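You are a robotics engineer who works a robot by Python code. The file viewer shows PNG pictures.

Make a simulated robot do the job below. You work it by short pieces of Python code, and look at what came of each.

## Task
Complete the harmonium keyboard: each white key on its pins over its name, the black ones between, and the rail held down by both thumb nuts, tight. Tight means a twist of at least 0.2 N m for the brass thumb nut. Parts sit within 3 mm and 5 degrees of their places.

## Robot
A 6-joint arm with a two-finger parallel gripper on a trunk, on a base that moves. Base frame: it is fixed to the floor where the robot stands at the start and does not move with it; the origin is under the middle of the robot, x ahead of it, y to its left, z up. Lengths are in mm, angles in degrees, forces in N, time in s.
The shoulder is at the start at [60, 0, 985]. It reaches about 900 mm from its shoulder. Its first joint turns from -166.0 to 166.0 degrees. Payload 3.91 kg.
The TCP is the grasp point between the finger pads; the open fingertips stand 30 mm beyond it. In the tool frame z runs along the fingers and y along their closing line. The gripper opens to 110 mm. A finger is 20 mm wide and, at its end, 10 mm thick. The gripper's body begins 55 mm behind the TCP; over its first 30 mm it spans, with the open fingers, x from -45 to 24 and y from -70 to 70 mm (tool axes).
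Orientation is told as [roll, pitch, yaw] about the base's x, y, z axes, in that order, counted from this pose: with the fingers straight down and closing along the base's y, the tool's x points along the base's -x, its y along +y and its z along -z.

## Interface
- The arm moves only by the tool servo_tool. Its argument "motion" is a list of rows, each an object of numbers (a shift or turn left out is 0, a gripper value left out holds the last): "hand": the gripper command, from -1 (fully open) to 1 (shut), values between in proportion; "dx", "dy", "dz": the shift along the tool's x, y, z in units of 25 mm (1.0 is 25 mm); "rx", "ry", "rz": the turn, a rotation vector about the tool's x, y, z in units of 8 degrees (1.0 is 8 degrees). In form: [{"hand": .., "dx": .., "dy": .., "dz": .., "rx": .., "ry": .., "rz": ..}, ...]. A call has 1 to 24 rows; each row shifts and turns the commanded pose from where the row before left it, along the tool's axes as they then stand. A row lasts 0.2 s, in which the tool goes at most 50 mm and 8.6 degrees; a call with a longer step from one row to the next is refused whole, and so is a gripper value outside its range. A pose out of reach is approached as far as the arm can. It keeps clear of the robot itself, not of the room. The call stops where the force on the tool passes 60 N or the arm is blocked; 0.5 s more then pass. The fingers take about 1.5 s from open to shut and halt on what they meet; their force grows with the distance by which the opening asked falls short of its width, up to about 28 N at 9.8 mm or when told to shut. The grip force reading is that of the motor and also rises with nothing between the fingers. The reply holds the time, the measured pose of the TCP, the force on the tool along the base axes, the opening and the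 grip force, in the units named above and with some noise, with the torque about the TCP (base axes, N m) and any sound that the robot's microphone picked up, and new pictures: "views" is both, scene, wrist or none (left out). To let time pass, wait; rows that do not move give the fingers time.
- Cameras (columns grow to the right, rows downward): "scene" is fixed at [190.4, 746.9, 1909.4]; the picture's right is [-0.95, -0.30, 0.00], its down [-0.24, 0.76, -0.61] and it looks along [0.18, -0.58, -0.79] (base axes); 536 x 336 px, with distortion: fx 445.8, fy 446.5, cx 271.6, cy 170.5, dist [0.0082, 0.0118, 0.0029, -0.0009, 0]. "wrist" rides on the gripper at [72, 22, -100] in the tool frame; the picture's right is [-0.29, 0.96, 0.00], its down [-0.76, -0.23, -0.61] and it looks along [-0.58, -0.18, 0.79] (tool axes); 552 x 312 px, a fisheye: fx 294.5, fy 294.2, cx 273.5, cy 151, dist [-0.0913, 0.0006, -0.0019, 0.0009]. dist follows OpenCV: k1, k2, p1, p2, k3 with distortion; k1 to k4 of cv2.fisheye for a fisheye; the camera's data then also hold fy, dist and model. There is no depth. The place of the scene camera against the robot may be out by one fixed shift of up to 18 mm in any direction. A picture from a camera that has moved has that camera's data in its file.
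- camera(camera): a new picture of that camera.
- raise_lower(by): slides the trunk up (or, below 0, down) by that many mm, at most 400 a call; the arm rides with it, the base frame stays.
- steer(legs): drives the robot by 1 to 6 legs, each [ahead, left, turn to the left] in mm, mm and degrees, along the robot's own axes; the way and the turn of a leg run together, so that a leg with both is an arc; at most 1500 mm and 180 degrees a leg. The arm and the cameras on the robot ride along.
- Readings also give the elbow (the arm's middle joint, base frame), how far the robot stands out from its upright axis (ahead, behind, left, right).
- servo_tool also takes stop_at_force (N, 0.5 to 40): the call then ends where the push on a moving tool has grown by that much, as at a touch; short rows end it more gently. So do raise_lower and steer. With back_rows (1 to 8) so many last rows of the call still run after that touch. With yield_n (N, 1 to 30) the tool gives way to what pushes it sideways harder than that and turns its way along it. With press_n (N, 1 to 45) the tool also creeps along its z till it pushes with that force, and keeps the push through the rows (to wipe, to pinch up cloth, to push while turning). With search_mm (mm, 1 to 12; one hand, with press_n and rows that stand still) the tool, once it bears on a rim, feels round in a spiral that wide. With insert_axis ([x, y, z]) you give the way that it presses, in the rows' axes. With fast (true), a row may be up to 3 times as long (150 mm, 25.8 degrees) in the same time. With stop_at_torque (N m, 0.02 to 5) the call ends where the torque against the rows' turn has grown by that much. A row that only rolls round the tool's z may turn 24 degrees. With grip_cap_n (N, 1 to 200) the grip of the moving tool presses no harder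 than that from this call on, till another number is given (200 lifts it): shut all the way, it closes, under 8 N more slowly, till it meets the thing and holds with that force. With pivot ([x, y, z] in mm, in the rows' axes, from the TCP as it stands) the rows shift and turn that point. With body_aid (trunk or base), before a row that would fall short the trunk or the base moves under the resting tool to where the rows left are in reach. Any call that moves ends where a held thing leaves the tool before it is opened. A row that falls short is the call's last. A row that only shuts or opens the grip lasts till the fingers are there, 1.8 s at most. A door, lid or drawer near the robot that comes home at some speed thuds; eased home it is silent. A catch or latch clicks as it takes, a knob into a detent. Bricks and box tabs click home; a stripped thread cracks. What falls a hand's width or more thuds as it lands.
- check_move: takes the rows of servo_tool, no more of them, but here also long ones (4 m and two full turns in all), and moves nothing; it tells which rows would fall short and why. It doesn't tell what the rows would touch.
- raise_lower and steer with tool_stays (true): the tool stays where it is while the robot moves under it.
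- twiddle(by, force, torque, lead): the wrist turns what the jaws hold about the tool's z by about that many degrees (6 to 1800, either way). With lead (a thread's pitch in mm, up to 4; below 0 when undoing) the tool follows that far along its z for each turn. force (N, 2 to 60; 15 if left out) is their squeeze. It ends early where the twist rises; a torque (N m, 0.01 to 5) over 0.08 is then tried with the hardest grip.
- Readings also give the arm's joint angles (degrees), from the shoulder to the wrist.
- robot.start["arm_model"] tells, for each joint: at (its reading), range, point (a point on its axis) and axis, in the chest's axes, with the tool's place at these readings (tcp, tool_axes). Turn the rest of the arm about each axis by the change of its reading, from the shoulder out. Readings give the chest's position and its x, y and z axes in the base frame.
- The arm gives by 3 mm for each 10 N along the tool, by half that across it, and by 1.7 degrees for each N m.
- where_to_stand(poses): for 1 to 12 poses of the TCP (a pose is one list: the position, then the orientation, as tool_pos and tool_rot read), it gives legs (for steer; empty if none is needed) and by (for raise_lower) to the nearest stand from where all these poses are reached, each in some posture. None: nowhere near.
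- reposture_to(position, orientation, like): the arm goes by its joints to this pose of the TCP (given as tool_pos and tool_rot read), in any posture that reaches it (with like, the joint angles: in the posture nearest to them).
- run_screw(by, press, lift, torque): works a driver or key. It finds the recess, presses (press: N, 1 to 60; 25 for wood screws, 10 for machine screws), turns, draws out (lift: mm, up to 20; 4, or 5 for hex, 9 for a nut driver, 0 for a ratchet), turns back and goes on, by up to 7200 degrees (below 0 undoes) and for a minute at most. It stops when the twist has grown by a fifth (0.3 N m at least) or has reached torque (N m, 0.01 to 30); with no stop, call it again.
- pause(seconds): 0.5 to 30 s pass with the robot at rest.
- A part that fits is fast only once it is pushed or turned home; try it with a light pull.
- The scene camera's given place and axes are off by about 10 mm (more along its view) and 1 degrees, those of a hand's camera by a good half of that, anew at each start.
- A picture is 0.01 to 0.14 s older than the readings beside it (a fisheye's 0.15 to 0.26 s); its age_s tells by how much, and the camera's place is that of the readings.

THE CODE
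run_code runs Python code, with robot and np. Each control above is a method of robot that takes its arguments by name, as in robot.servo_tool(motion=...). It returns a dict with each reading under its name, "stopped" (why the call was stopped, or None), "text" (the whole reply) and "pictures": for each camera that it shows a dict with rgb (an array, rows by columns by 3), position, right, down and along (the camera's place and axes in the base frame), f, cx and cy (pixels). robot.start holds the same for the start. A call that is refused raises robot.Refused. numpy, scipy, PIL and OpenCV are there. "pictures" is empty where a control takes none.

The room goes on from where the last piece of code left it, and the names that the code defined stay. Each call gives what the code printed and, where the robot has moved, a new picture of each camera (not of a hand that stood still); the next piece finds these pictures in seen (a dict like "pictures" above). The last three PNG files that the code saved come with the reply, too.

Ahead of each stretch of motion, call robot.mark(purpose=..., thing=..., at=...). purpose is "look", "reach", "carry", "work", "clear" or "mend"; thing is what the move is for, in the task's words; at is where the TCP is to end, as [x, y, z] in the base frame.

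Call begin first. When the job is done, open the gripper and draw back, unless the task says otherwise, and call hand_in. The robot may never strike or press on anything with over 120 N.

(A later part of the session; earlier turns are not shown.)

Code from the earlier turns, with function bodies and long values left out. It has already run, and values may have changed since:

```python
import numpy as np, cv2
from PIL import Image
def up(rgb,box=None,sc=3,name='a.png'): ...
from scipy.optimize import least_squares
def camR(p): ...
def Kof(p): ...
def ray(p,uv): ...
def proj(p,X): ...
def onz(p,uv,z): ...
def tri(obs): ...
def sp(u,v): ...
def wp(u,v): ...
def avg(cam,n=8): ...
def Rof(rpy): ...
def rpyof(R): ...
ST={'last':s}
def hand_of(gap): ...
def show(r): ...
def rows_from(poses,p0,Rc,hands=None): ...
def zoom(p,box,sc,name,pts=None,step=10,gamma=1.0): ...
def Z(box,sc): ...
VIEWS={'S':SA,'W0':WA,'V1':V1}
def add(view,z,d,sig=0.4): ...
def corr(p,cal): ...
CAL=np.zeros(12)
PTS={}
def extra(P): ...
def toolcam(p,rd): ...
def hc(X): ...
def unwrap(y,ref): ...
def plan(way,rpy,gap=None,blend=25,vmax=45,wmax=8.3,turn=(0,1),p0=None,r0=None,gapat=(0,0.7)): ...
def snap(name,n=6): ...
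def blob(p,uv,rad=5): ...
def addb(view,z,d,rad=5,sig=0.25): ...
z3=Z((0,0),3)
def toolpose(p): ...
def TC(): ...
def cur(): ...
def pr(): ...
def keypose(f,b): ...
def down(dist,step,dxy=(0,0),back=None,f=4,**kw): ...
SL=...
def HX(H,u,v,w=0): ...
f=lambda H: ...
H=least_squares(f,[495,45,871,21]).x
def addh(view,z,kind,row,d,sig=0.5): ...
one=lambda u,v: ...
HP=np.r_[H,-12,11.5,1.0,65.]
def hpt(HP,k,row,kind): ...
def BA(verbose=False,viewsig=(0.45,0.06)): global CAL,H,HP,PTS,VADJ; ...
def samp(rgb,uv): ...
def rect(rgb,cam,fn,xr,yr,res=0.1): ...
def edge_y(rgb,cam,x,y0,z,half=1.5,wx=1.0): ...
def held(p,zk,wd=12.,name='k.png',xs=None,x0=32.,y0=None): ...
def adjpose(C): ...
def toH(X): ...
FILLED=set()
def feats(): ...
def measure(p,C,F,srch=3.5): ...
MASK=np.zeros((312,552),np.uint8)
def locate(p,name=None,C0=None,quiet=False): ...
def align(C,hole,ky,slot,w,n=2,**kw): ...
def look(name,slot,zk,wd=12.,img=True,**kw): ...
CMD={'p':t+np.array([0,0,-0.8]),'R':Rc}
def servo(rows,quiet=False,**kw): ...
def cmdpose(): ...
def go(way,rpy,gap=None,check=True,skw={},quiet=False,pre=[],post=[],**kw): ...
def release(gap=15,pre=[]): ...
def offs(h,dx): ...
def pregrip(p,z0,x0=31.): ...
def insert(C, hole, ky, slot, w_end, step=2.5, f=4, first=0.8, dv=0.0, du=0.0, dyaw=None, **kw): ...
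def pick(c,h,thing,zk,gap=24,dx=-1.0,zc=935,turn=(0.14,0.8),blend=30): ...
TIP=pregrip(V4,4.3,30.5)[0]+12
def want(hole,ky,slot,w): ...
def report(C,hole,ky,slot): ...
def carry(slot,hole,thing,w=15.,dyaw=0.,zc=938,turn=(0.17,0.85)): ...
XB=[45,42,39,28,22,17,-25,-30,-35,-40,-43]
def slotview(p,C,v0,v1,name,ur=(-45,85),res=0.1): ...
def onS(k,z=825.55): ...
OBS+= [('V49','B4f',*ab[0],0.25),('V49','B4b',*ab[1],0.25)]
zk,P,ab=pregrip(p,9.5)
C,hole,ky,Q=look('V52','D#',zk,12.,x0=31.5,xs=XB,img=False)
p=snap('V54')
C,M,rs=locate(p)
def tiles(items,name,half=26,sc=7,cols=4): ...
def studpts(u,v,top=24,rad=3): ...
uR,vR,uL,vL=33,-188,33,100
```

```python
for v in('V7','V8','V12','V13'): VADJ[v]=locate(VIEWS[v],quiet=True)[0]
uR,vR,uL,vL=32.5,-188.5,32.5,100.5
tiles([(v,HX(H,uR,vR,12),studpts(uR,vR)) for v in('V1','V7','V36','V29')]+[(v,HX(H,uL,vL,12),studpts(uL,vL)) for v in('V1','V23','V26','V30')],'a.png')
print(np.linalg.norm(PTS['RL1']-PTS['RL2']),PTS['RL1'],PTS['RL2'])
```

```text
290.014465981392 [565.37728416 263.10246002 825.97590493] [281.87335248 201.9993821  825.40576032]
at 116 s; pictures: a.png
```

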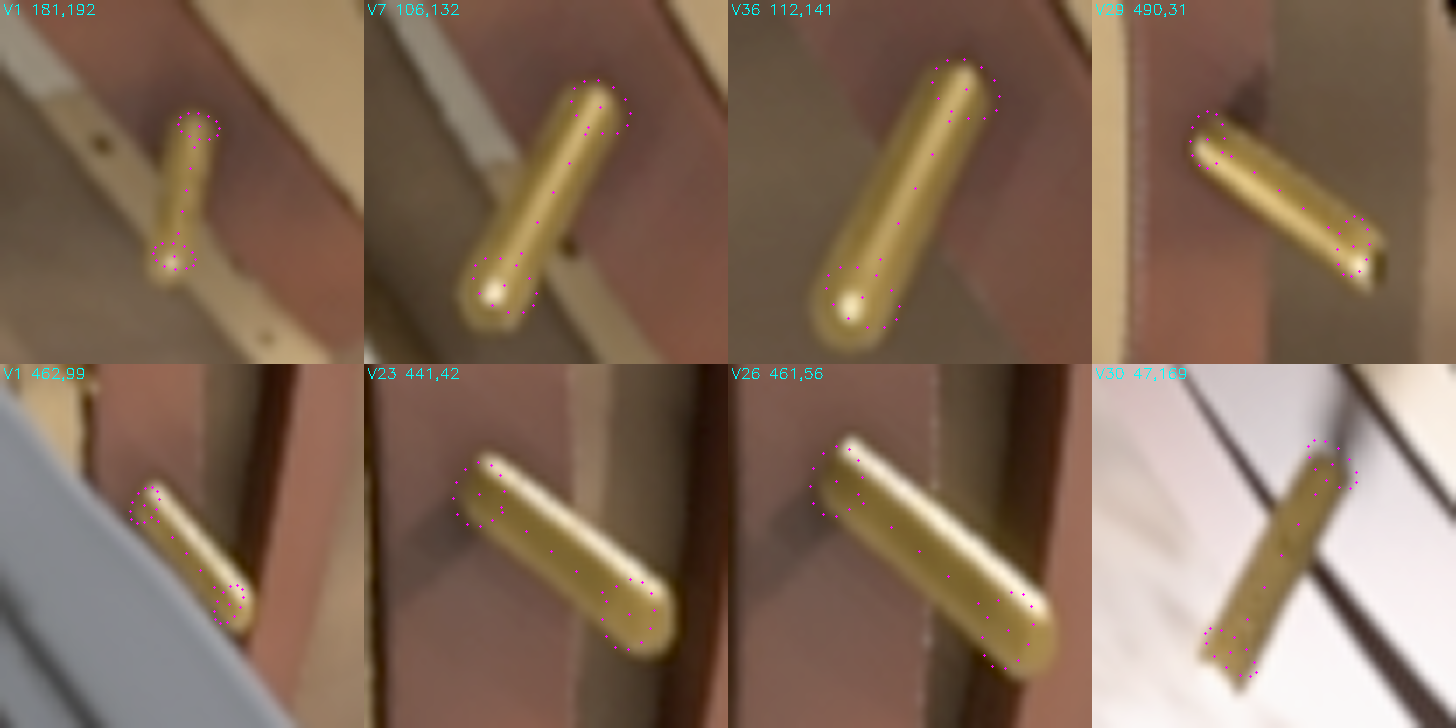

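```python
c,h,L=keypose(PTS['RL2'],PTS['RL1']);print(c,h,L,toH(c))
C=VADJ['V3'];t,R=adjpose(C);q=onz(C,[z3(1199,326),z3(1302,302)],825.6);print('rail end corners',((q-PTS['RL2'])@R).round(1))
CMD['p']=CMD['p']+np.array([0,0.8,0])
p0=CMD['p'].copy()
robot.mark(purpose='reach',thing='rail',at=[float(c[0]),float(c[1]),833.])
rd=go([np.r_[p0[:2],938],np.r_[c[:2],938],np.r_[c[:2],905]],[0,0,h],38,turn=(0.15,0.8),blend=30,gapat=(0.3,0.7))
p=snap('V55');up(p['rgb'],None,3,'a.png')
```

```text
[423.62531832 232.55092106 825.69083262] 12.162800795269863 290.014465981392 [[  1.08212961 198.34404575 -46.2915927 ]]
rail end corners [[-11.1 -10.4  -0.2]
 [-11.1  11.4  -0.2]]
{'t': 118.1, 'tool_pos': [422.1, 230.3, 904.2], 'tool_rot': [-0.1, -0.2, 12.2], 'ft_force': [-0.6, 0.5, -0.8], 'wrist_torque': [-0.01, 0.0, 0.0], 'finger_gap': 38.1, 'grasp_force': 0.1, 'stopped': None}
   joint angles: [-32.7, 30.6, 0.0, 91.4, -0.3, 58.0, 20.5] | joints allow a turn about the tool's z of: [150.0, -190.0]
   pose [422.  232.5 904.3] [-0.18 -0.11 12.29] minus commanded [-1.6 -0.1 -0.7] [-0.15 -0.14  0.13]
at 118 s; pictures: scene, wrist, a.png
```

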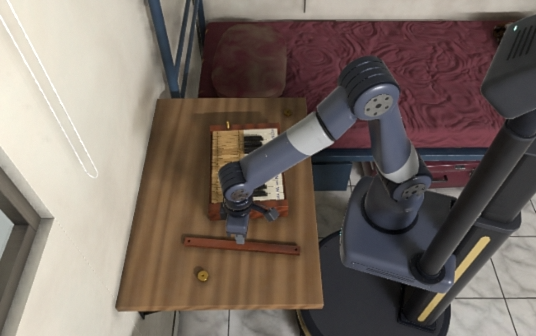

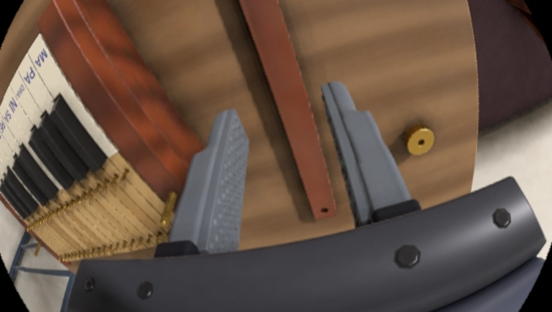

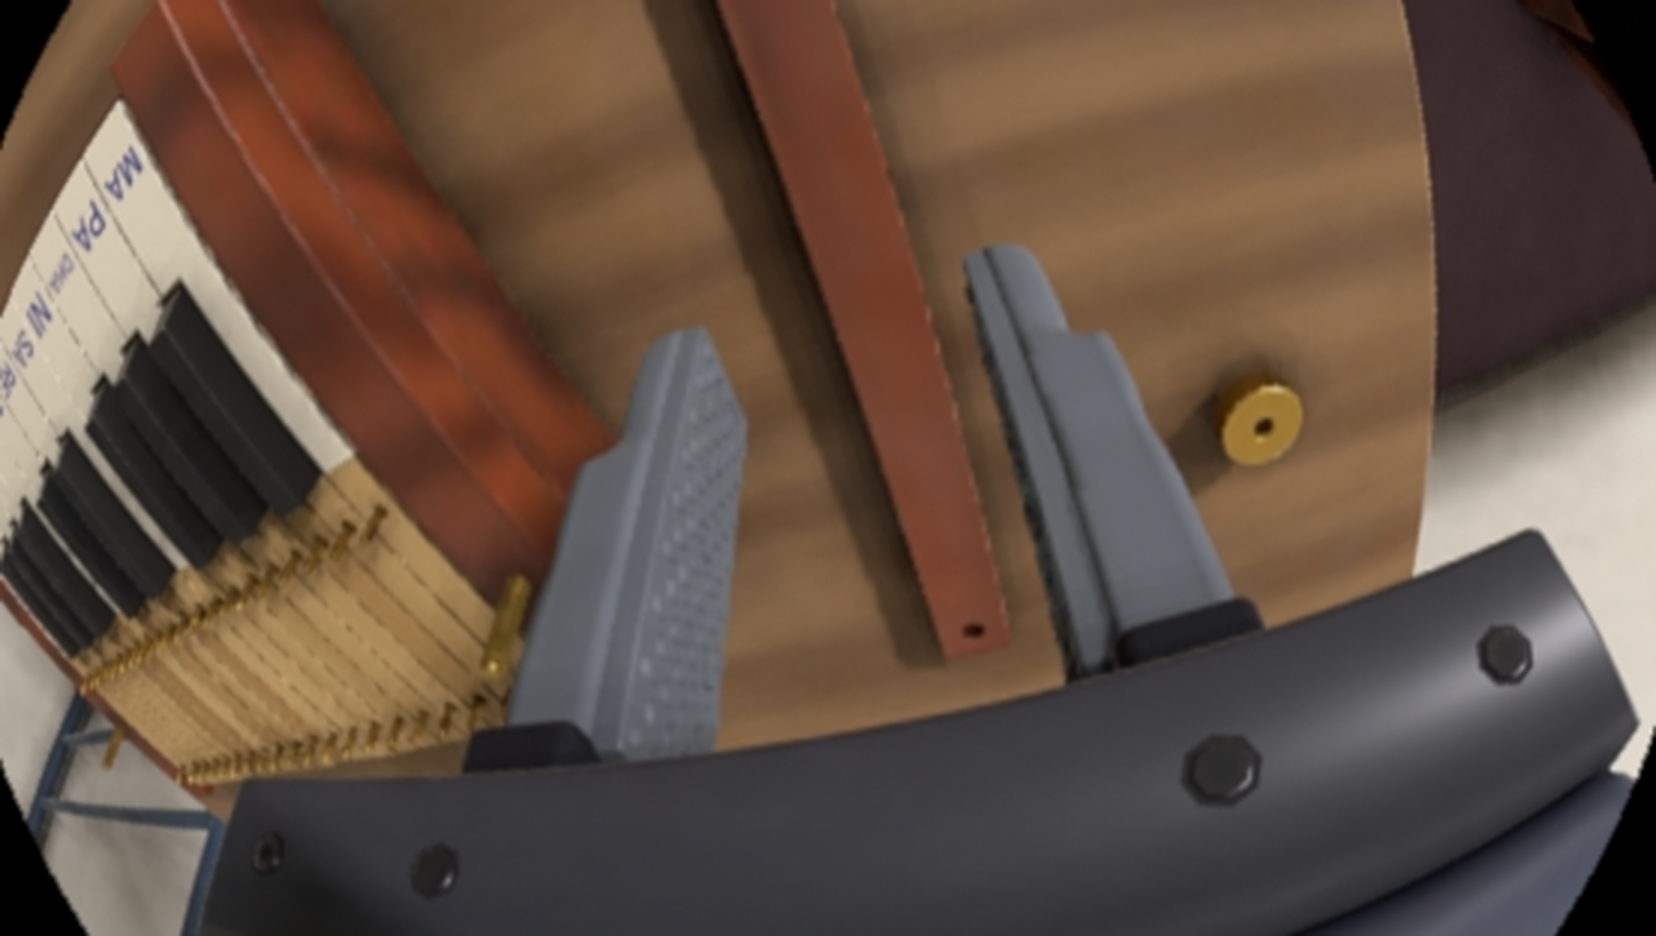

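```python
addb('V55',z3,{'RL1':(974,631,6),'N2':(1264,426,5.5)})
p0=CMD['p'].copy()
rd=go([np.r_[p0[:2]+[1.0,0.2],860],np.r_[p0[:2]+[1.0,0.2],836]],[0,0,h],34,vmax=25,post=[dict(dz=2.0/25)])
p=snap('V56');up(p['rgb'],None,3,'a.png')
```

```text
RL1 [324.28 209.77] 5.1
N2 [420.93 141.8 ] 5.4
{'t': 119.4, 'tool_pos': [422.5, 231.0, 832.7], 'tool_rot': [0.0, 0.1, 12.2], 'ft_force': [-1.2, 0.5, 0.1], 'wrist_torque': [0.02, 0.03, -0.02], 'finger_gap': 33.7, 'grasp_force': 0.0, 'stopped': None}
   joint angles: [-32.5, 38.6, 0.0, 94.2, 0.0, 47.2, 20.2] | joints allow a turn about the tool's z of: [150.0, -190.0]
   pose [424.1 231.3 832. ] [-0.04  0.11 12.22] minus commanded [-0.5 -1.4 -2. ] [-0.06  0.1   0.05]
at 119 s; pictures: scene, wrist, a.png
```

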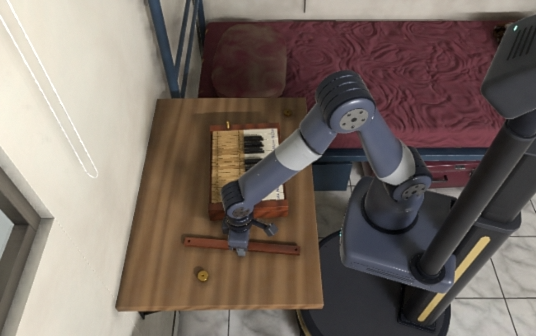

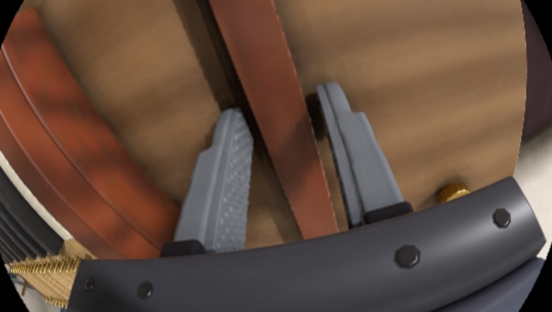

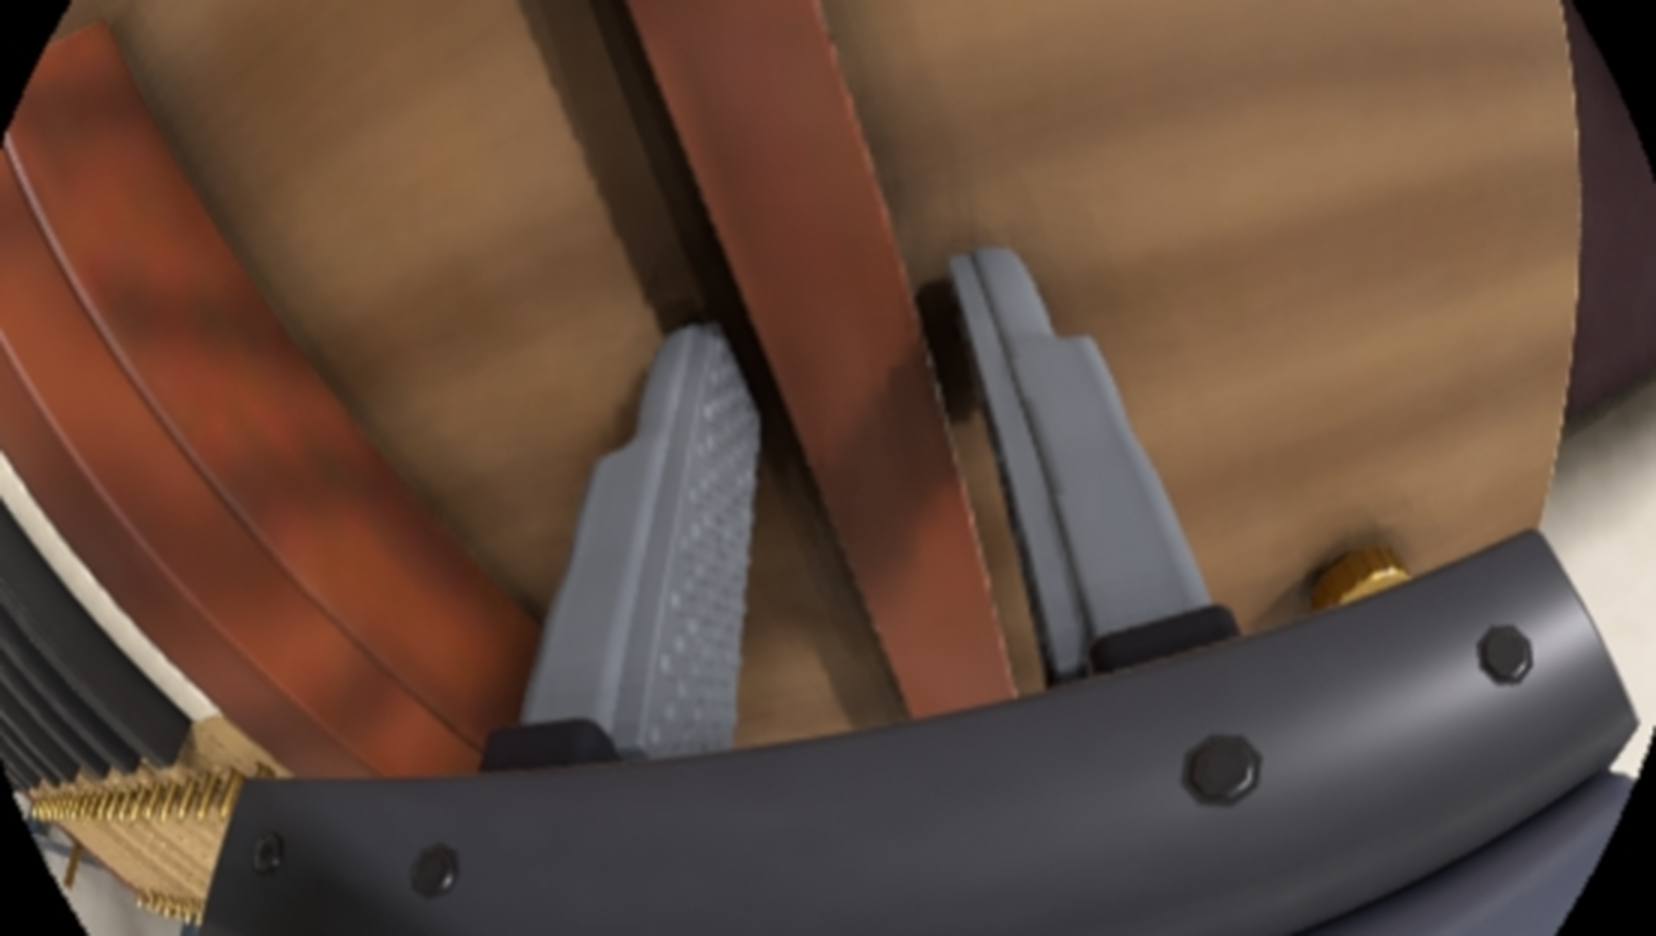

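```python
rd=servo([dict(hand=1.0,dy=0.8/25)]);ST['gap']=0
p=snap('V57',10)
C55=corr(VIEWS['V55'],CAL);C57=corr(p,CAL)
mp=[HX(H,0,SL[k],w) for k in('MAl','F#l','PAl','G#l','DHAl','A#l','NIl') for w in(0,HP[5])]+[HX(H,-15,87.7,0),HX(H,-15,75.7,0),HX(H,-120,87.7,0),HX(H,-125.2,115.8,-58.3),HX(H,32.5,101,0),HX(H,32.5,101,26.5)]
zoom(p,(0,215,110,305),11,'a.png',pts=proj(C57,mp),gamma=0.7)
zoom(VIEWS['V55'],(70,130,190,250),9,'b.png',pts=proj(C55,mp),gamma=0.7)
zoom(p,(0,0,70,70),10,'c.png',pts=proj(C57,mp),gamma=0.7)
```

```text
{'t': 120.4, 'tool_pos': [423.0, 233.3, 832.5], 'tool_rot': [-0.1, 0.1, 12.2], 'ft_force': [0.0, -0.8, 0.4], 'wrist_torque': [0.0, 0.0, 0.0], 'finger_gap': 21.2, 'grasp_force': 28.4, 'stopped': None}
   joint angles: [-32.7, 38.5, 0.0, 94.2, 0.0, 47.3, 20.4] | joints allow a turn about the tool's z of: [150.0, -190.0]
   pose [423.  232.9 831.5] [-0.06  0.07 12.22] minus commanded [-1.4 -0.6 -2.5] [-0.08  0.05  0.05]
at 120 s; pictures: scene, wrist, a.png, b.png, c.png
```

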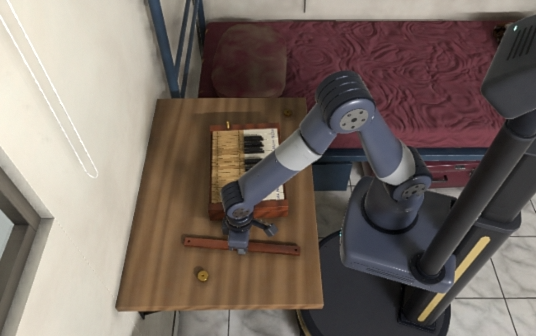

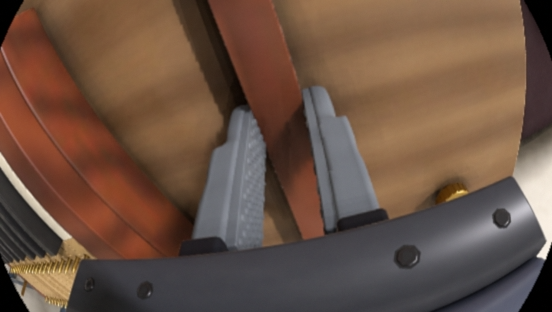

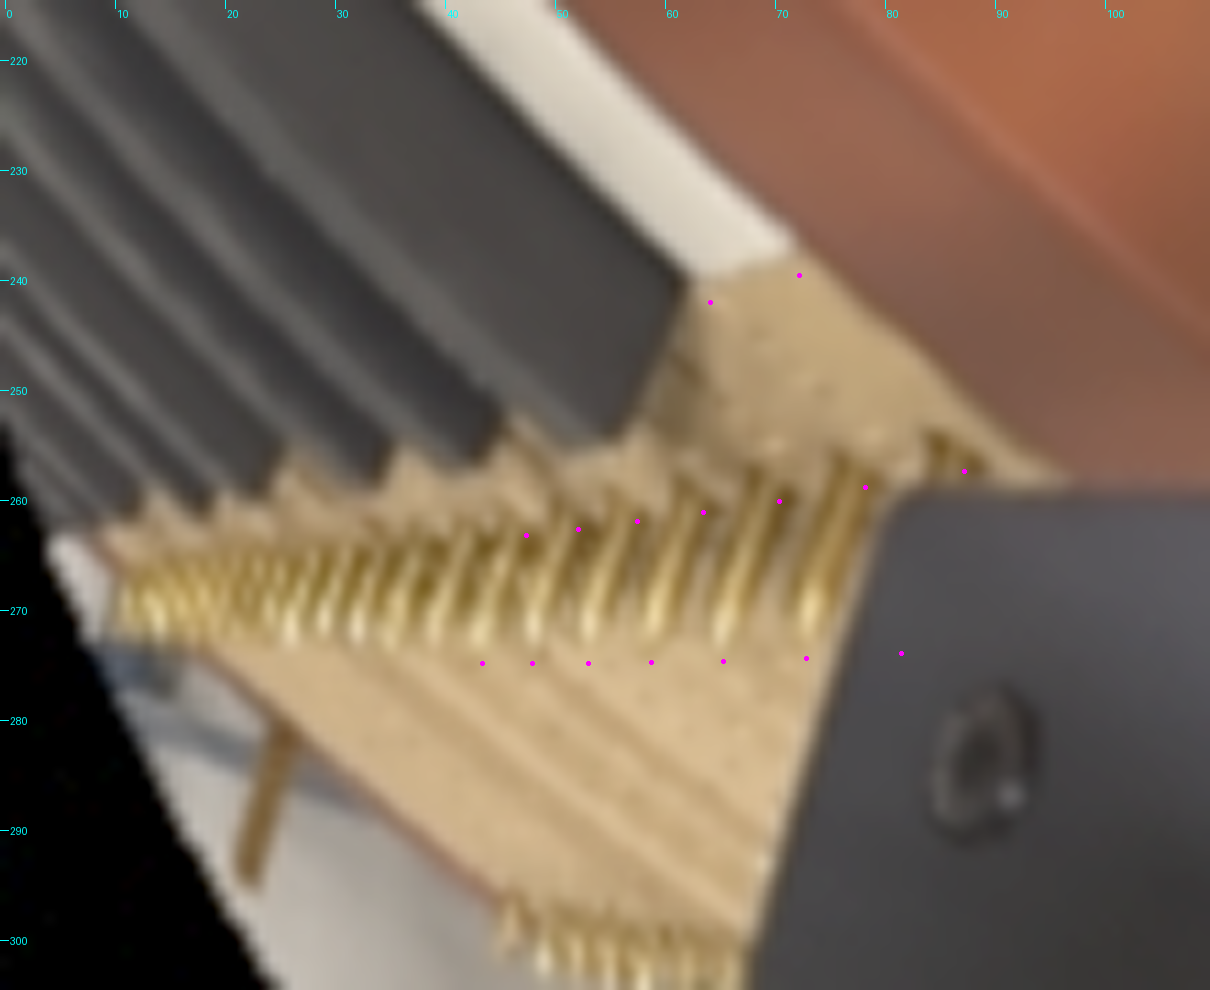

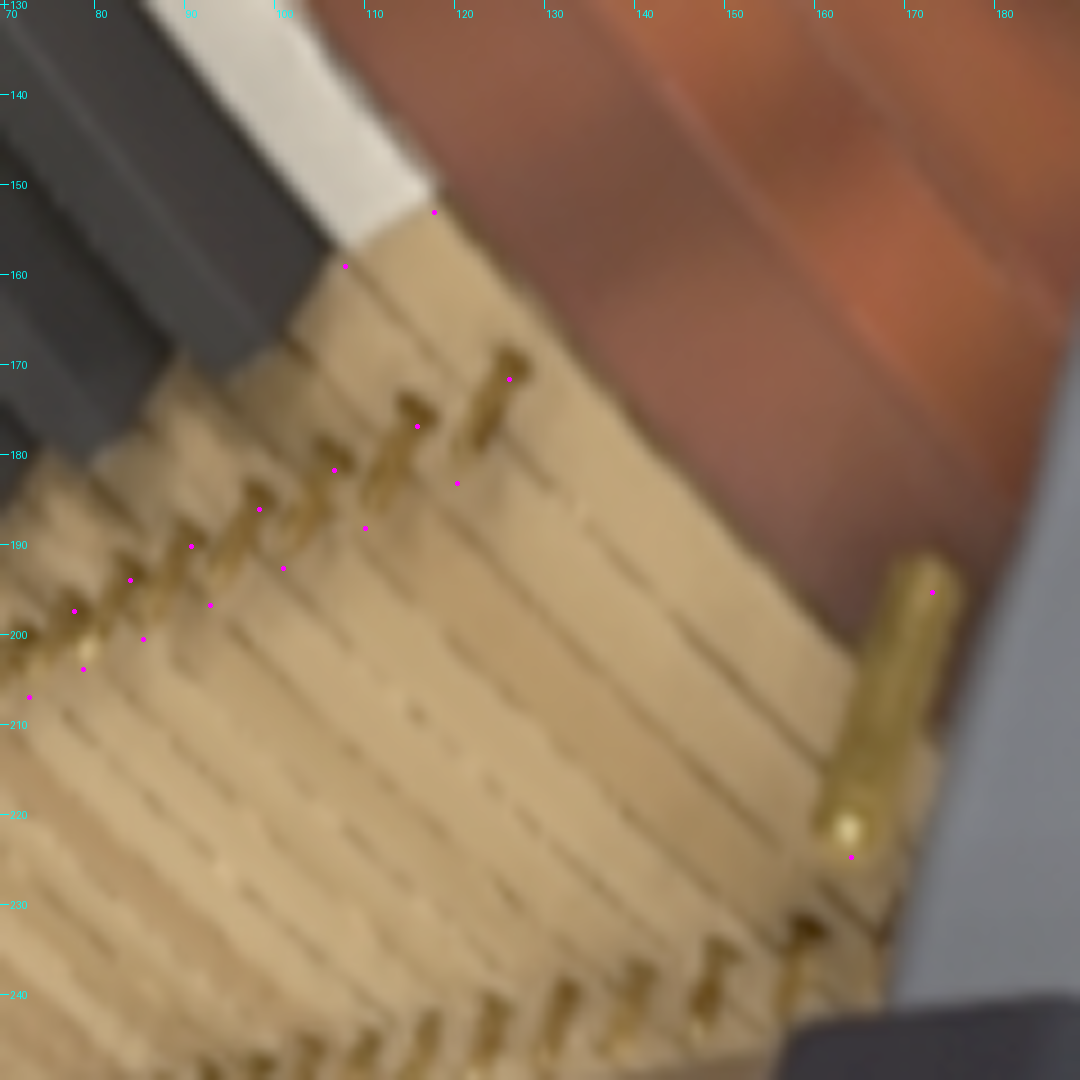

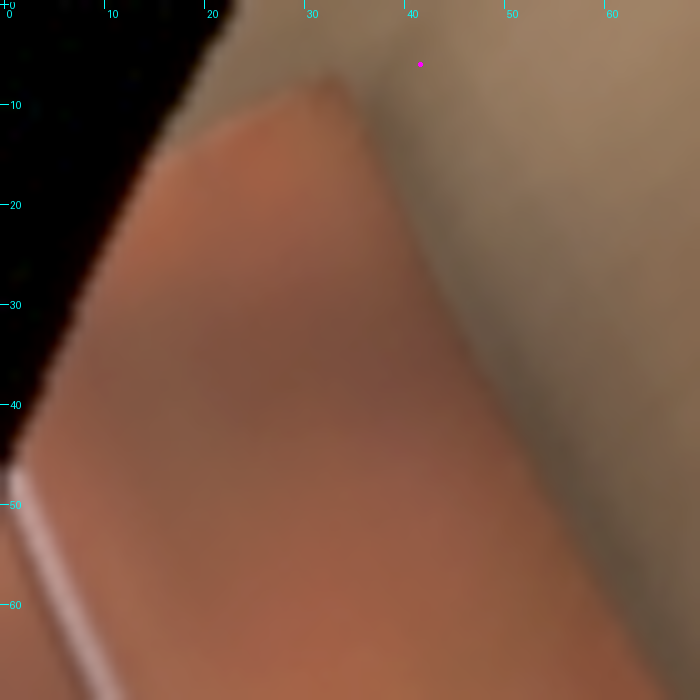

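```python
za_=Z((0,215),11);zb_=Z((70,130),9)
o55=[(HX(H,0,SL[k],0),zb_(*xy),0.5) for k,xy in {'MAl':(512,365),'F#l':(416,411),'PAl':(334,456),'G#l':(259,497),'DHAl':(189,535)}.items()]
o55+=[(HX(H,65,SL[k],0),zb_(*xy),0.6) for k,xy in {'MAl':(808,928),'F#l':(720,954),'PAl':(641,974),'G#l':(565,992)}.items()]
o55+=[(HX(H,-15,87.7,0),zb_(437,192),0.6),(HX(H,-15,75.7,0),zb_(347,252),0.6),(HX(H,-120,87.7,0),z3(119,99),0.8)]
o57=[(HX(H,0,SL[k],0),za_(*xy),0.6) for k,xy in {'MAl':(953,452),'F#l':(856,470),'PAl':(768,486),'G#l':(692,499)}.items()]
o57+=[(HX(H,-15,75.7,0),za_(697,280),0.5),(HX(H,-15,86.5,0),za_(790,250),0.8)]
o57+=[(HX(H,0,SL[k],HP[5]-0.7),za_(*xy),0.7) for k,xy in {'F#l':(804,638),'PAl':(718,642),'G#l':(650,644),'DHAl':(588,645)}.items()]
T=TC()
def rail_edges(p,z,xs,sides=(-1,1)):
    out={}
    for s_ in sides:
        E=np.array([(x,)+edge_y(p['rgb'],T,x,s_*11.,z,half=2.2,wx=2) for x in xs[s_]]);ok=np.ones(len(E),bool)
        for it in range(5):
            a=np.polyfit(E[ok,0],E[ok,1],1);rs=E[:,1]-np.polyval(a,E[:,0]);j=np.argmax(abs(rs)*ok)
            if abs(rs[j])>0.2: ok[j]=False
        out[s_]=a;print(s_,'y0',round(a[1],2),'yaw',round(np.degrees(a[0]),2),rs.round(2),E[:,2].round())
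    return out
xs_all=list(range(52,-66,-9))
e56=rail_edges(VIEWS['V56'],6.3,{-1:xs_all,1:xs_all})
e55=rail_edges(VIEWS['V55'],78.7,{-1:list(range(30,-140,-15)),1:list(range(30,-140,-15))})
e57=rail_edges(VIEWS['V57'],6.3,{-1:[52,46,40,34,28,22,16,-25,-32,-39,-46,-53,-60,-66],1:[50,44,38,32,26,20,16]})
ob55={o[1]:np.array(o[2:4]) for o in OBS if o[0]=='V55'}
def f(x):
    A=corr(C55,np.r_[x[:6],x[:6]]);B=corr(C57,np.r_[x[6:12],x[6:12]]);rl=x[12:15];n2=x[15:18];res=[]
    for Cc,oo in((A,o55),(B,o57)):
        res.append(((proj(Cc,[o[0] for o in oo])-np.array([o[1] for o in oo]))/np.array([o[2] for o in oo])[:,None]).ravel())
    res+=[(proj(A,rl)[0]-ob55['RL1'])/0.3,(proj(A,n2)[0]-ob55['N2'])/0.3,(rl-np.r_[PTS['RL1'][:2],825.6])/[.8,.8,.3],(n2-PTS['N2'])/[1,1,.7]]
    res+=[x[:12]/np.tile([.9,.9,.9,.1,.1,.1],2)]
    return np.concatenate(res)
so=least_squares(f,np.r_[np.zeros(12),PTS['RL1'],PTS['N2']]);x=so.x;print(f(x).round(1))
VADJ['V55']=corr(C55,np.r_[x[:6],x[:6]]);VADJ['V57']=corr(C57,np.r_[x[6:12],x[6:12]])
print(VADJ['V55']['position']-C55['position'],VADJ['V57']['position']-C57['position'],x[12:15]-PTS['RL1'],x[15:18]-PTS['N2'])
t,R=adjpose(VADJ['V57']);print(t,'RL1',(x[12:15]-t)@R,'RL2',(PTS['RL2']-t)@R);N2w=x[15:18].copy();RL1w=x[12:15].copy()
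```

```text
-1 y0 -10.3 yaw 0.27 [ 0.03  0.05 -0.01  0.01 -0.02  0.04  0.05 -0.05 -0.05 -0.15 -0.09 -0.01
  0.09  0.12] [102. 101.  93.  92.  86.  80.  71.  59.  38.  23.  34.  44.  50.  53.]
1 y0 12.08 yaw 0.05 [ 0.04 -0.13 -0.04 -0.01  0.04 -0.02  0.13  0.05 -0.94  0.06 -0.05 -0.01
 -0.08 -0.01] [47. 32. 65. 64. 36. 79. 70. 47. 53. 59. 64. 61. 36. 57.]
-1 y0 -10.54 yaw 0.22 [ 0.    0.04 -0.1   0.03  0.01  0.04  0.09 -0.03 -0.14  0.    0.01  0.05] [72. 65. 59. 54. 54. 55. 50. 43. 48. 49. 39. 36.]
1 y0 11.78 yaw -0.03 [ 0.    0.04  0.03 -0.14  0.11 -0.15  0.17 -0.36 -0.06 -0.13  0.09  0.03] [37. 18. 30. 20. 15. 37. 34. 25. 30. 28. 16. 28.]
-1 y0 -10.6 yaw 0.23 [ 0.   -0.    0.04 -0.   -0.01 -0.04  0.   -0.39 -0.24 -0.02  0.04  0.03
  0.02 -0.05] [111. 102.  99.  97.  96.  92.  73.  25.  30.  43.  57.  54.  52.  54.]
1 y0 11.52 yaw 0.29 [-0.09  0.06  0.01 -0.    0.11  0.08 -0.16] [36. 46. 49. 52. 43. 31. 21.]
[-11.2   2.4  -9.6   2.1  -9.3   1.2  -8.9   0.5  -8.   -0.2  24.3  -7.7
  22.5  -8.   20.3  -7.5  18.8  -7.1  -8.6   3.5  -7.8   1.8  -1.4   2.6
   0.3   0.4   0.1   0.2   0.4  -0.    0.6  -0.2   0.8   0.8  -1.1   1.1
  -0.5  -0.8  -0.   -0.7  -0.5  -0.6  -0.7  -0.5  -3.    2.5  -1.8   1.3
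  -5.    8.9  -1.6  -5.8   6.2  -0.3   5.    0.7  -3.3  -8.   -3.6   9.9
   0.1   1.1   0.3   0.1  -0.2  -0. ]
[-0.86960306  4.56871215  2.72370195] [0.98861518 0.03808426 0.36663226] [-3.99693621  7.1302576  -0.85097846] [-5.83391183  6.20888372 -0.22463401]
[424.04759194 232.97246781 831.92412055] RL1 [-142.11398294    7.3469624     6.66926726] RL2 [145.50311261  -0.16524166   6.64472292]
at 120 s; pictures: none, as the robot has not moved
```

```python
for i,k in enumerate(('F#l','PAl','G#l','DHAl')): o55[5+i]=(HX(H,65,SL[k],0),)+o55[5+i][1:]
so=least_squares(f,np.r_[np.zeros(12),PTS['RL1'],PTS['N2']]);x=so.x;print(f(x).round(1))
VADJ['V55']=corr(C55,np.r_[x[:6],x[:6]]);VADJ['V57']=corr(C57,np.r_[x[6:12],x[6:12]])
print(VADJ['V55']['position']-C55['position'],VADJ['V57']['position']-C57['position'],x[12:15]-PTS['RL1'],x[15:18]-PTS['N2'])
t,R=adjpose(VADJ['V57']);print(t,'RL1',(x[12:15]-t)@R,'RL2',(PTS['RL2']-t)@R);N2w=x[15:18].copy();RL1w=x[12:15].copy()
# hole size
for v,k in(('V3','RL2'),('V4','RL2')):
    C=VADJ[v];im,_,_=rect(VIEWS[v]['rgb'],C,lambda a,b:np.c_[a,b,np.full_like(a,825.6)],(PTS[k][0]-20,PTS[k][0]+20),(PTS[k][1]+20,PTS[k][1]-20),0.1)
    g=im.astype(float).sum(2);m=(g<(g[200,200]+np.median(g[150:250,250:270]))/2)[140:260,140:260];print('hole dia',2*np.sqrt(m.sum()/np.pi)/10)
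Image.fromarray(im).save('a.png')
```

```text
[-5.5  1.1 -4.5  1.2 -4.5  0.7 -4.4  0.3 -3.9 -0.1 12.3 -3.7 11.5 -4.2
 10.2 -3.9  9.5 -3.6 -4.2  2.1 -3.9  0.7 -1.1  0.4  0.3  0.4  0.1  0.2
  0.4 -0.   0.6 -0.2  0.8  0.8 -1.1  1.1 -0.5 -0.8 -0.  -0.7 -0.5 -0.6
 -0.7 -0.5 -1.4  1.2 -0.8  0.7 -2.3  4.1 -0.8 -2.8  2.7 -0.3  1.4  1.2
 -0.9 -4.2 -2.8  5.   0.1  1.1  0.3  0.1 -0.2 -0. ]
[0.41893844 1.27439078 1.30920665] [0.98861648 0.03808587 0.36663441] [-1.8516178   3.2777823  -0.60129138] [-2.75258743  2.68428823 -0.19751026]
[424.04759254 232.97246942 831.92412222] RL1 [-143.3948461     3.12740154    6.42229737] RL2 [145.5031135   -0.1652446    6.64472534]
hole dia 6.9913994394815475
hole dia 7.044014839445562
at 120 s; pictures: a.png
```

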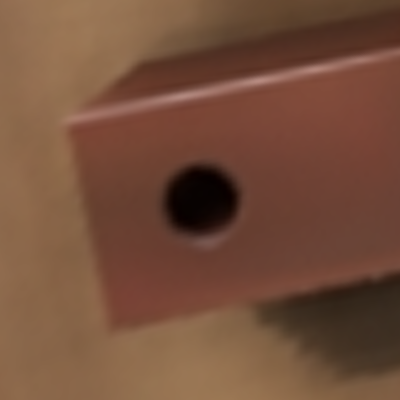

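```python
for i,k in enumerate(('PAl','G#l','DHAl','A#l')): o55[5+i]=(HX(H,65,SL[k],0),)+o55[5+i][1:]
so=least_squares(f,np.r_[np.zeros(12),PTS['RL1'],PTS['N2']]);x=so.x;print(f(x).round(1))
VADJ['V55']=corr(C55,np.r_[x[:6],x[:6]]);VADJ['V57']=corr(C57,np.r_[x[6:12],x[6:12]])
print(VADJ['V55']['position']-C55['position'],VADJ['V57']['position']-C57['position'],x[12:15]-PTS['RL1'],x[15:18]-PTS['N2'])
t,R=adjpose(VADJ['V57']);print(t,'RL1',(x[12:15]-t)@R,'RL2',(PTS['RL2']-t)@R);N2w=x[15:18].copy();RL1w=x[12:15].copy()
```

```text
[-0.6  0.1  0.3  0.5 -0.   0.3 -0.1  0.1  0.3 -0.1  0.3 -0.1  0.5 -0.8
  0.3 -0.7  0.6 -0.6 -0.4  1.1 -0.3 -0.  -0.8 -0.3  0.3  0.4  0.1  0.2
  0.4 -0.   0.6 -0.2  0.8  0.8 -1.1  1.1 -0.5 -0.8 -0.  -0.7 -0.5 -0.6
 -0.7 -0.5 -0.1 -0.1 -0.   0.   0.2  0.3  0.1 -0.1  0.  -0.1 -0.4  1.2
  0.4 -0.4 -0.2  0.6  0.1  1.1  0.3  0.1 -0.2 -0. ]
[ 1.05566511 -0.41185074  0.40575096] [0.98861627 0.0380798  0.36663329] [ 0.12650777  0.21045662 -0.35011258] [-0.14695123  0.0422513  -0.0426981 ]
[424.04759225 232.97246477 831.92412102] RL1 [-144.67853135   -0.28941073    6.17310279] RL2 [145.50311223  -0.16523715   6.6447243 ]
at 120 s; pictures: none, as the robot has not moved
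```

```python
RC=np.array([0.35,0.45,18.3]) # middle of the rail's underside, tool frame
ps=H[3]-90-0.1;R2=Rof([0,0,ps]);t2=HX(H,32.5,-44,32.)-R2@RC
CMD['p']=CMD['p']+np.array([0,-0.6,0])
p0=CMD['p'].copy()
robot.mark(purpose='carry',thing='rail',at=(t2-[0,0,31]).tolist())
rd=go([np.r_[p0[:2],950],np.r_[t2[:2],950],t2+[0,0,4]],[0,0,ps],turn=(0.25,0.88),blend=28,vmax=36,wmax=6.5,post=[dict(dz=4/25)])
MASK0=MASK.copy()
MASK=np.zeros((312,552),np.uint8)
cv2.fillPoly(MASK,[np.array([(200,0),(282,0),(304,80),(330,82),(338,112),(352,114),(388,205),(552,170),(552,312),(0,312),(0,255),(186,238),(208,145),(222,136),(228,104),(240,98)])],1)
p=snap('V58');C,M,rs=locate(p,'a.png');VADJ['V58']=C
e=rail_edges(p,6.3,{-1:[52,46,40,34,28,22,16,-25,-32,-39,-46,-53,-60,-66],1:[50,44,38,32,26,20,16]})
def rrep(C,y0,ky):
    t,R=adjpose(C);d=np.array([np.cos(np.radians(ky)),np.sin(np.radians(ky)),0]);c=np.array([RC[0],y0,RC[2]])
    Q=toH(t+np.array([c+145*d,c-145*d,c])@R.T)-[[32.5,101,0],[32.5,-189,0],[32.5,-44,0]]
    print('tool',t.round(2),rpyof(R).round(2),'left hole',Q[0].round(2),'right hole',Q[1].round(2));return Q
Q=rrep(C,0.45,0.22)
```

```text
{'t': 124.5, 'tool_pos': [538.3, 16.4, 921.4], 'tool_rot': [0.0, -0.3, -68.9], 'ft_force': [0.3, 0.7, -0.9], 'wrist_torque': [0.04, 0.0, 0.0], 'finger_gap': 21.2, 'grasp_force': 28.1, 'stopped': None}
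   joint angles: [-2.2, 35.5, 0.0, 80.1, -0.2, 64.3, 71.1] | joints allow a turn about the tool's z of: [100.0, -240.0]
   pose [537.9  17.8 920.8] [  0.07  -0.28 -68.9 ] minus commanded [-1.1  1.  -1.4] [-0.24 -0.17  0.34]
locate: shift [ 1.19 -0.57 -0.11] [ 0.02 -0.02 -0.  ] {'pin': (11, 0.12), 'wb': (2, 0.02)}
-1 y0 -10.58 yaw 0.13 [-0.    0.01  0.04 -0.09  0.06 -0.08  0.05  0.02 -0.01  0.03 -0.05  0.01
  0.06 -0.06] [40. 48. 43. 36. 24. 39. 46. 70. 48. 50. 34. 25. 31. 38.]
1 y0 11.3 yaw 0.28 [-0.04  0.02  0.1  -0.05 -0.08  0.05 -0.  ] [87. 88. 99. 75. 68. 90. 65.]
tool [539.11  17.19 920.74] [  0.08  -0.31 -68.89] left hole [ 0.22  0.23 29.68] right hole [ 0.39  0.24 31.23]
at 125 s; pictures: scene, wrist, a.png
```

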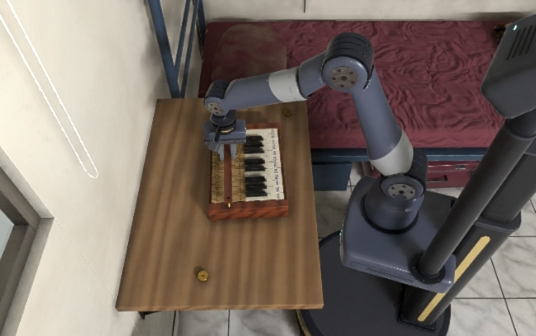

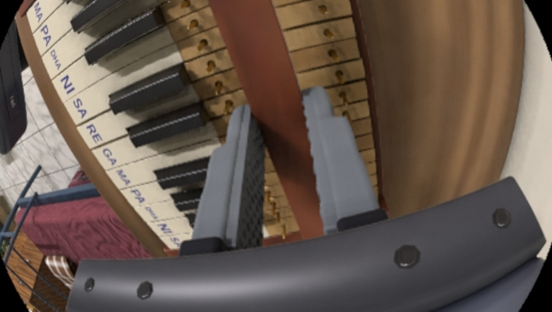

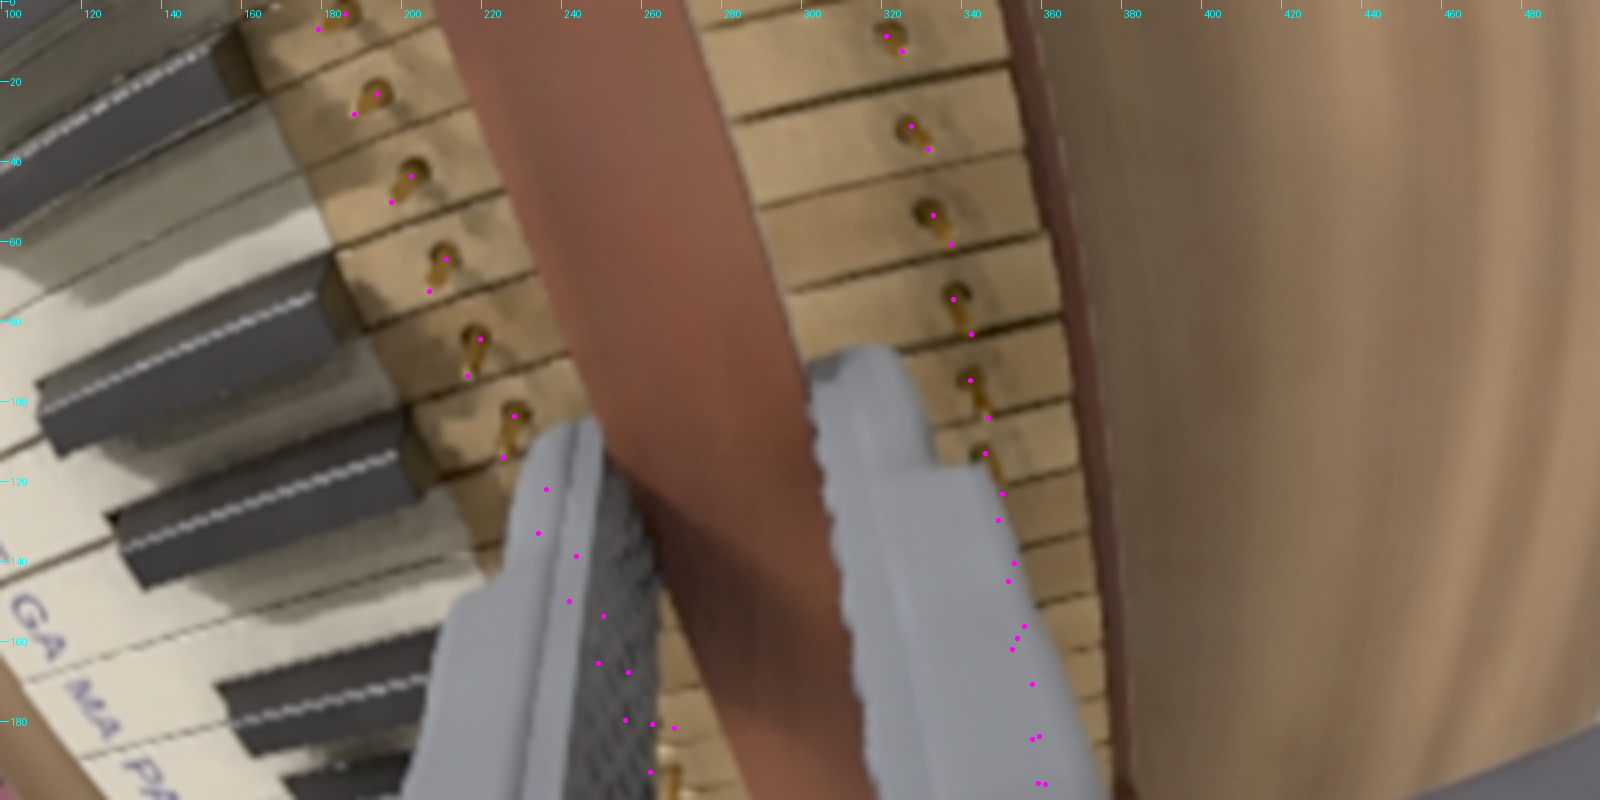

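```python
def lower(dxyz,step=2.5,f=4,**kw):
    p0,R1=CMD['p'].copy(),CMD['R'].copy();d=np.array(dxyz,float);n=int(np.ceil(abs(d[2])/step))
    poses=[(p0+np.r_[d[:2],d[2]*(i+1)/n],R1) for i in range(n)]
    return servo(rows_from(poses,p0,R1),stop_at_force=f,**kw)
a=np.radians(H[3]);EU=np.array([np.cos(a),np.sin(a),0]);EV=np.array([-np.sin(a),np.cos(a),0])
rd=lower(-0.2*EU-0.1*EV+[0,0,-31.5])
p=snap('V59');C,M,rs=locate(p,'a.png');VADJ['V59']=C;Q=rrep(C,0.4,0.2)
S2=avg('scene',8);zoom(S2,(195,115,295,225),8,'b.png')
```

```text
{'t': 127.6, 'tool_pos': [538.3, 17.1, 891.5], 'tool_rot': [0.0, 0.0, -69.0], 'ft_force': [0.8, 1.6, 1.7], 'wrist_torque': [-0.05, 0.0, -0.03], 'finger_gap': 21.2, 'grasp_force': 27.6, 'stopped': None}
   joint angles: [-1.9, 38.1, 0.0, 81.8, 0.1, 60.1, 70.9] | joints allow a turn about the tool's z of: [100.0, -240.0]
   pose [537.7  17.4 891.2] [ 8.000e-02  1.000e-02 -6.903e+01] minus commanded [-1.1  0.7  0.4] [ 0.04 -0.07  0.21]
locate: shift [-0.03 -0.49 -0.67] [ 0.01  0.   -0.01] {'pin': (10, 0.07), 'seam': (1, 0.65), 'wb': (3, 0.04)}
tool [537.71  16.86 890.49] [ 8.000e-02  1.000e-02 -6.904e+01] left hole [-0.92  0.53  0.23] right hole [-1.42  0.53  0.19]
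at 128 s; pictures: scene, wrist, a.png, b.png
```

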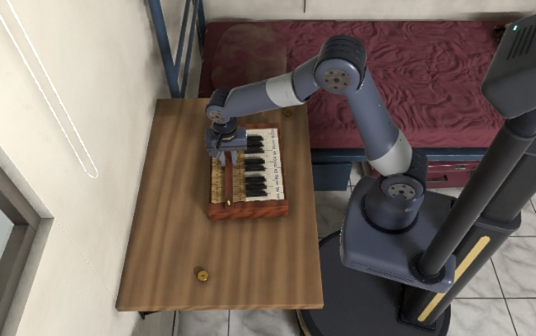

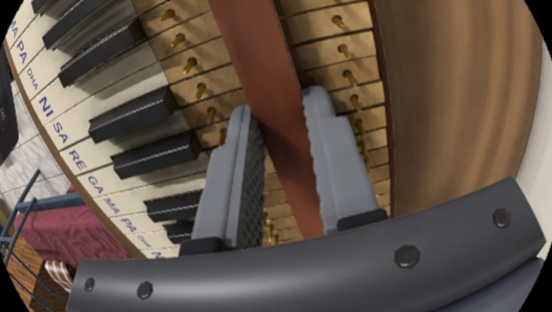

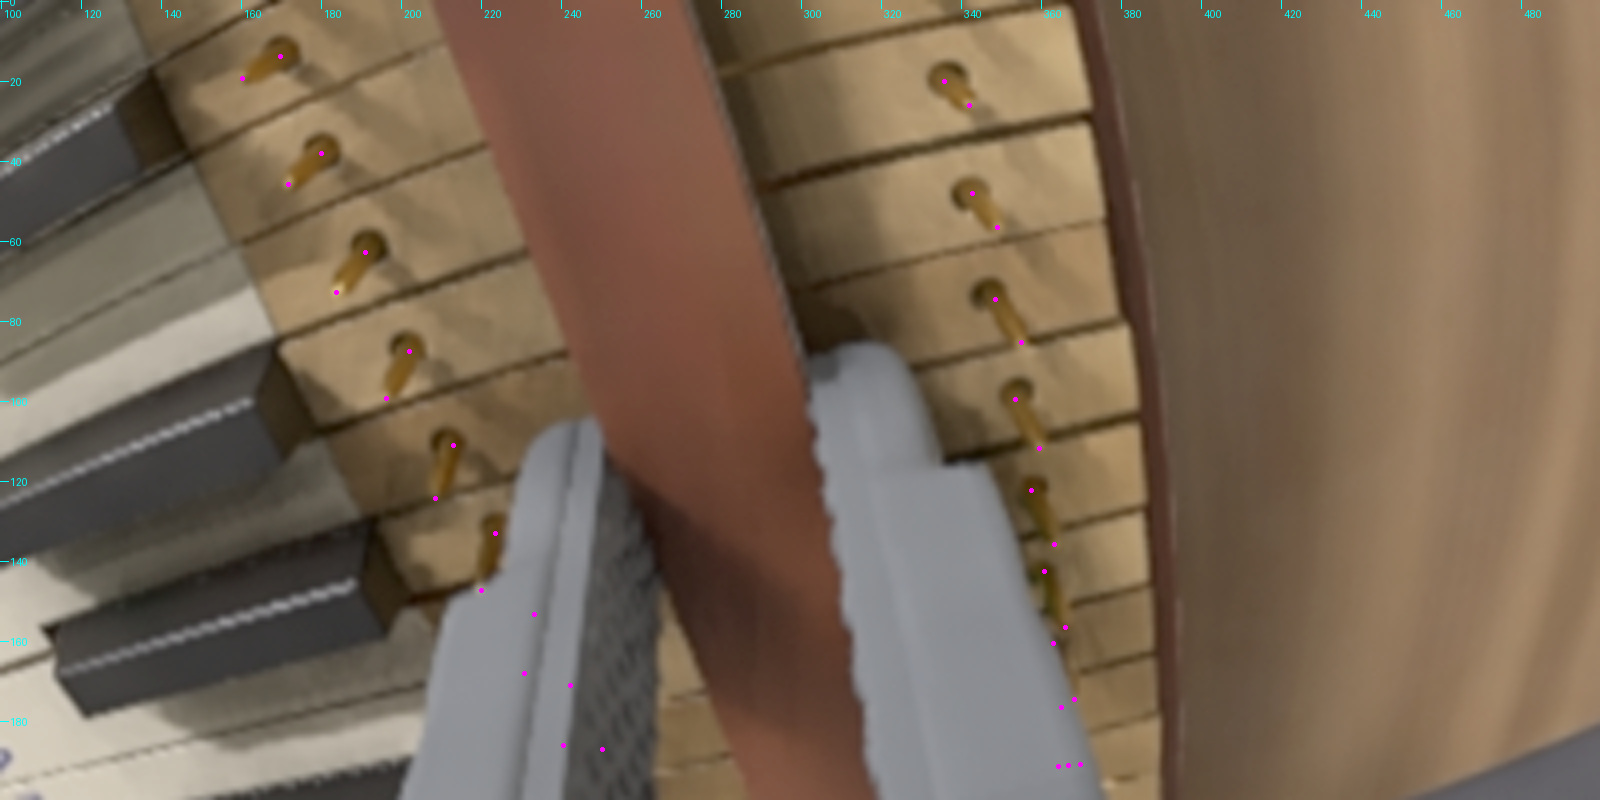

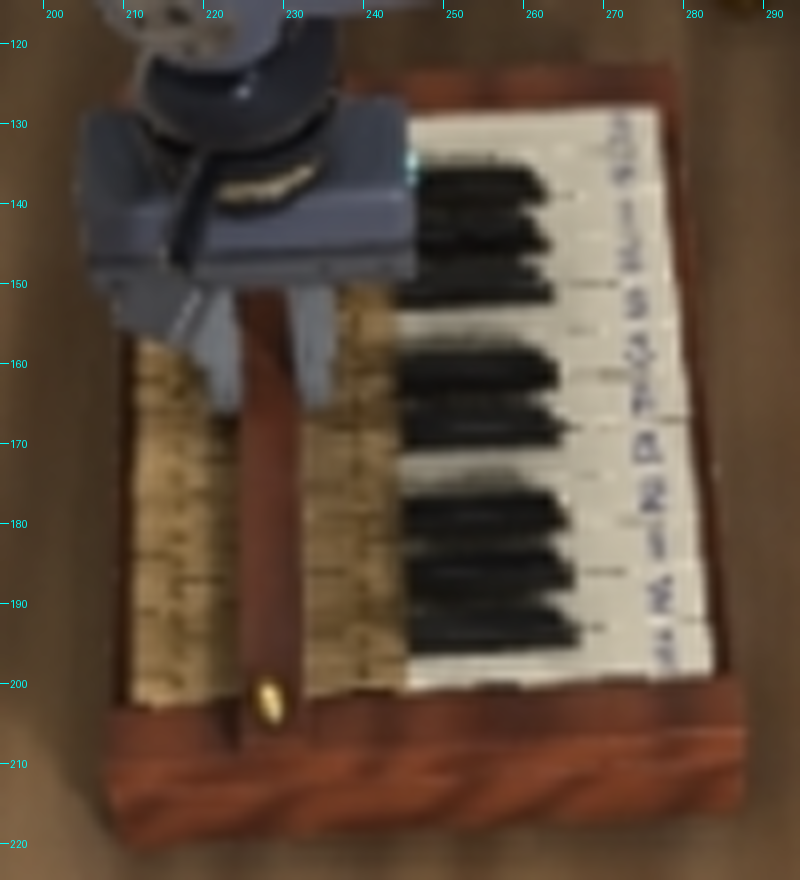

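```python
robot.mark(purpose='clear',thing='rail',at=(CMD['p']+[0,0,50]).tolist())
rd=release(27)
for v in('V31','V32','V49','V56'):
    if v not in VADJ: VADJ[v]=corr(VIEWS[v],CAL)
def ring(X,rad,z): return [[X[0]+rad*np.cos(a),X[1]+rad*np.sin(a),z] for a in np.linspace(0,2*np.pi,16,endpoint=False)]
print(PTS['N1'],N2w)
it=[]
for v,X in(('V31',PTS['N1']),('V32',PTS['N1']),('V1',PTS['N1']),('V49',N2w),('V55',N2w),('V57',N2w)):
    it.append((v,X-[0,0,5],np.array(ring(X,13,X[2])+ring(X,13,813.7)+[X])))
tiles(it,'a.png',half=36,sc=7,cols=3)
```

```text
{'t': 128.2, 'tool_pos': [537.5, 18.0, 890.2], 'tool_rot': [0.0, 0.0, -69.0], 'ft_force': [0.1, -0.4, -0.1], 'wrist_torque': [-0.01, 0.0, -0.01], 'finger_gap': 27.2, 'grasp_force': 0.1, 'stopped': None}
   mean force: [-0.01, 0.42, 0.76] | joint angles: [-1.9, 38.1, 0.0, 81.9, 0.1, 60.0, 70.9] | joints allow a turn about the tool's z of: [100.0, -240.0]
   pose [537.2  16.5 890.4] [  0.07   0.19 -69.09] minus commanded [-1.6 -0.1 -0.3] [0.2  0.01 0.15]
[ 441.21526421 -280.82318738  827.49183702] [490.42940885 344.52693593 828.24280757]
at 128 s; pictures: scene, wrist, a.png
```

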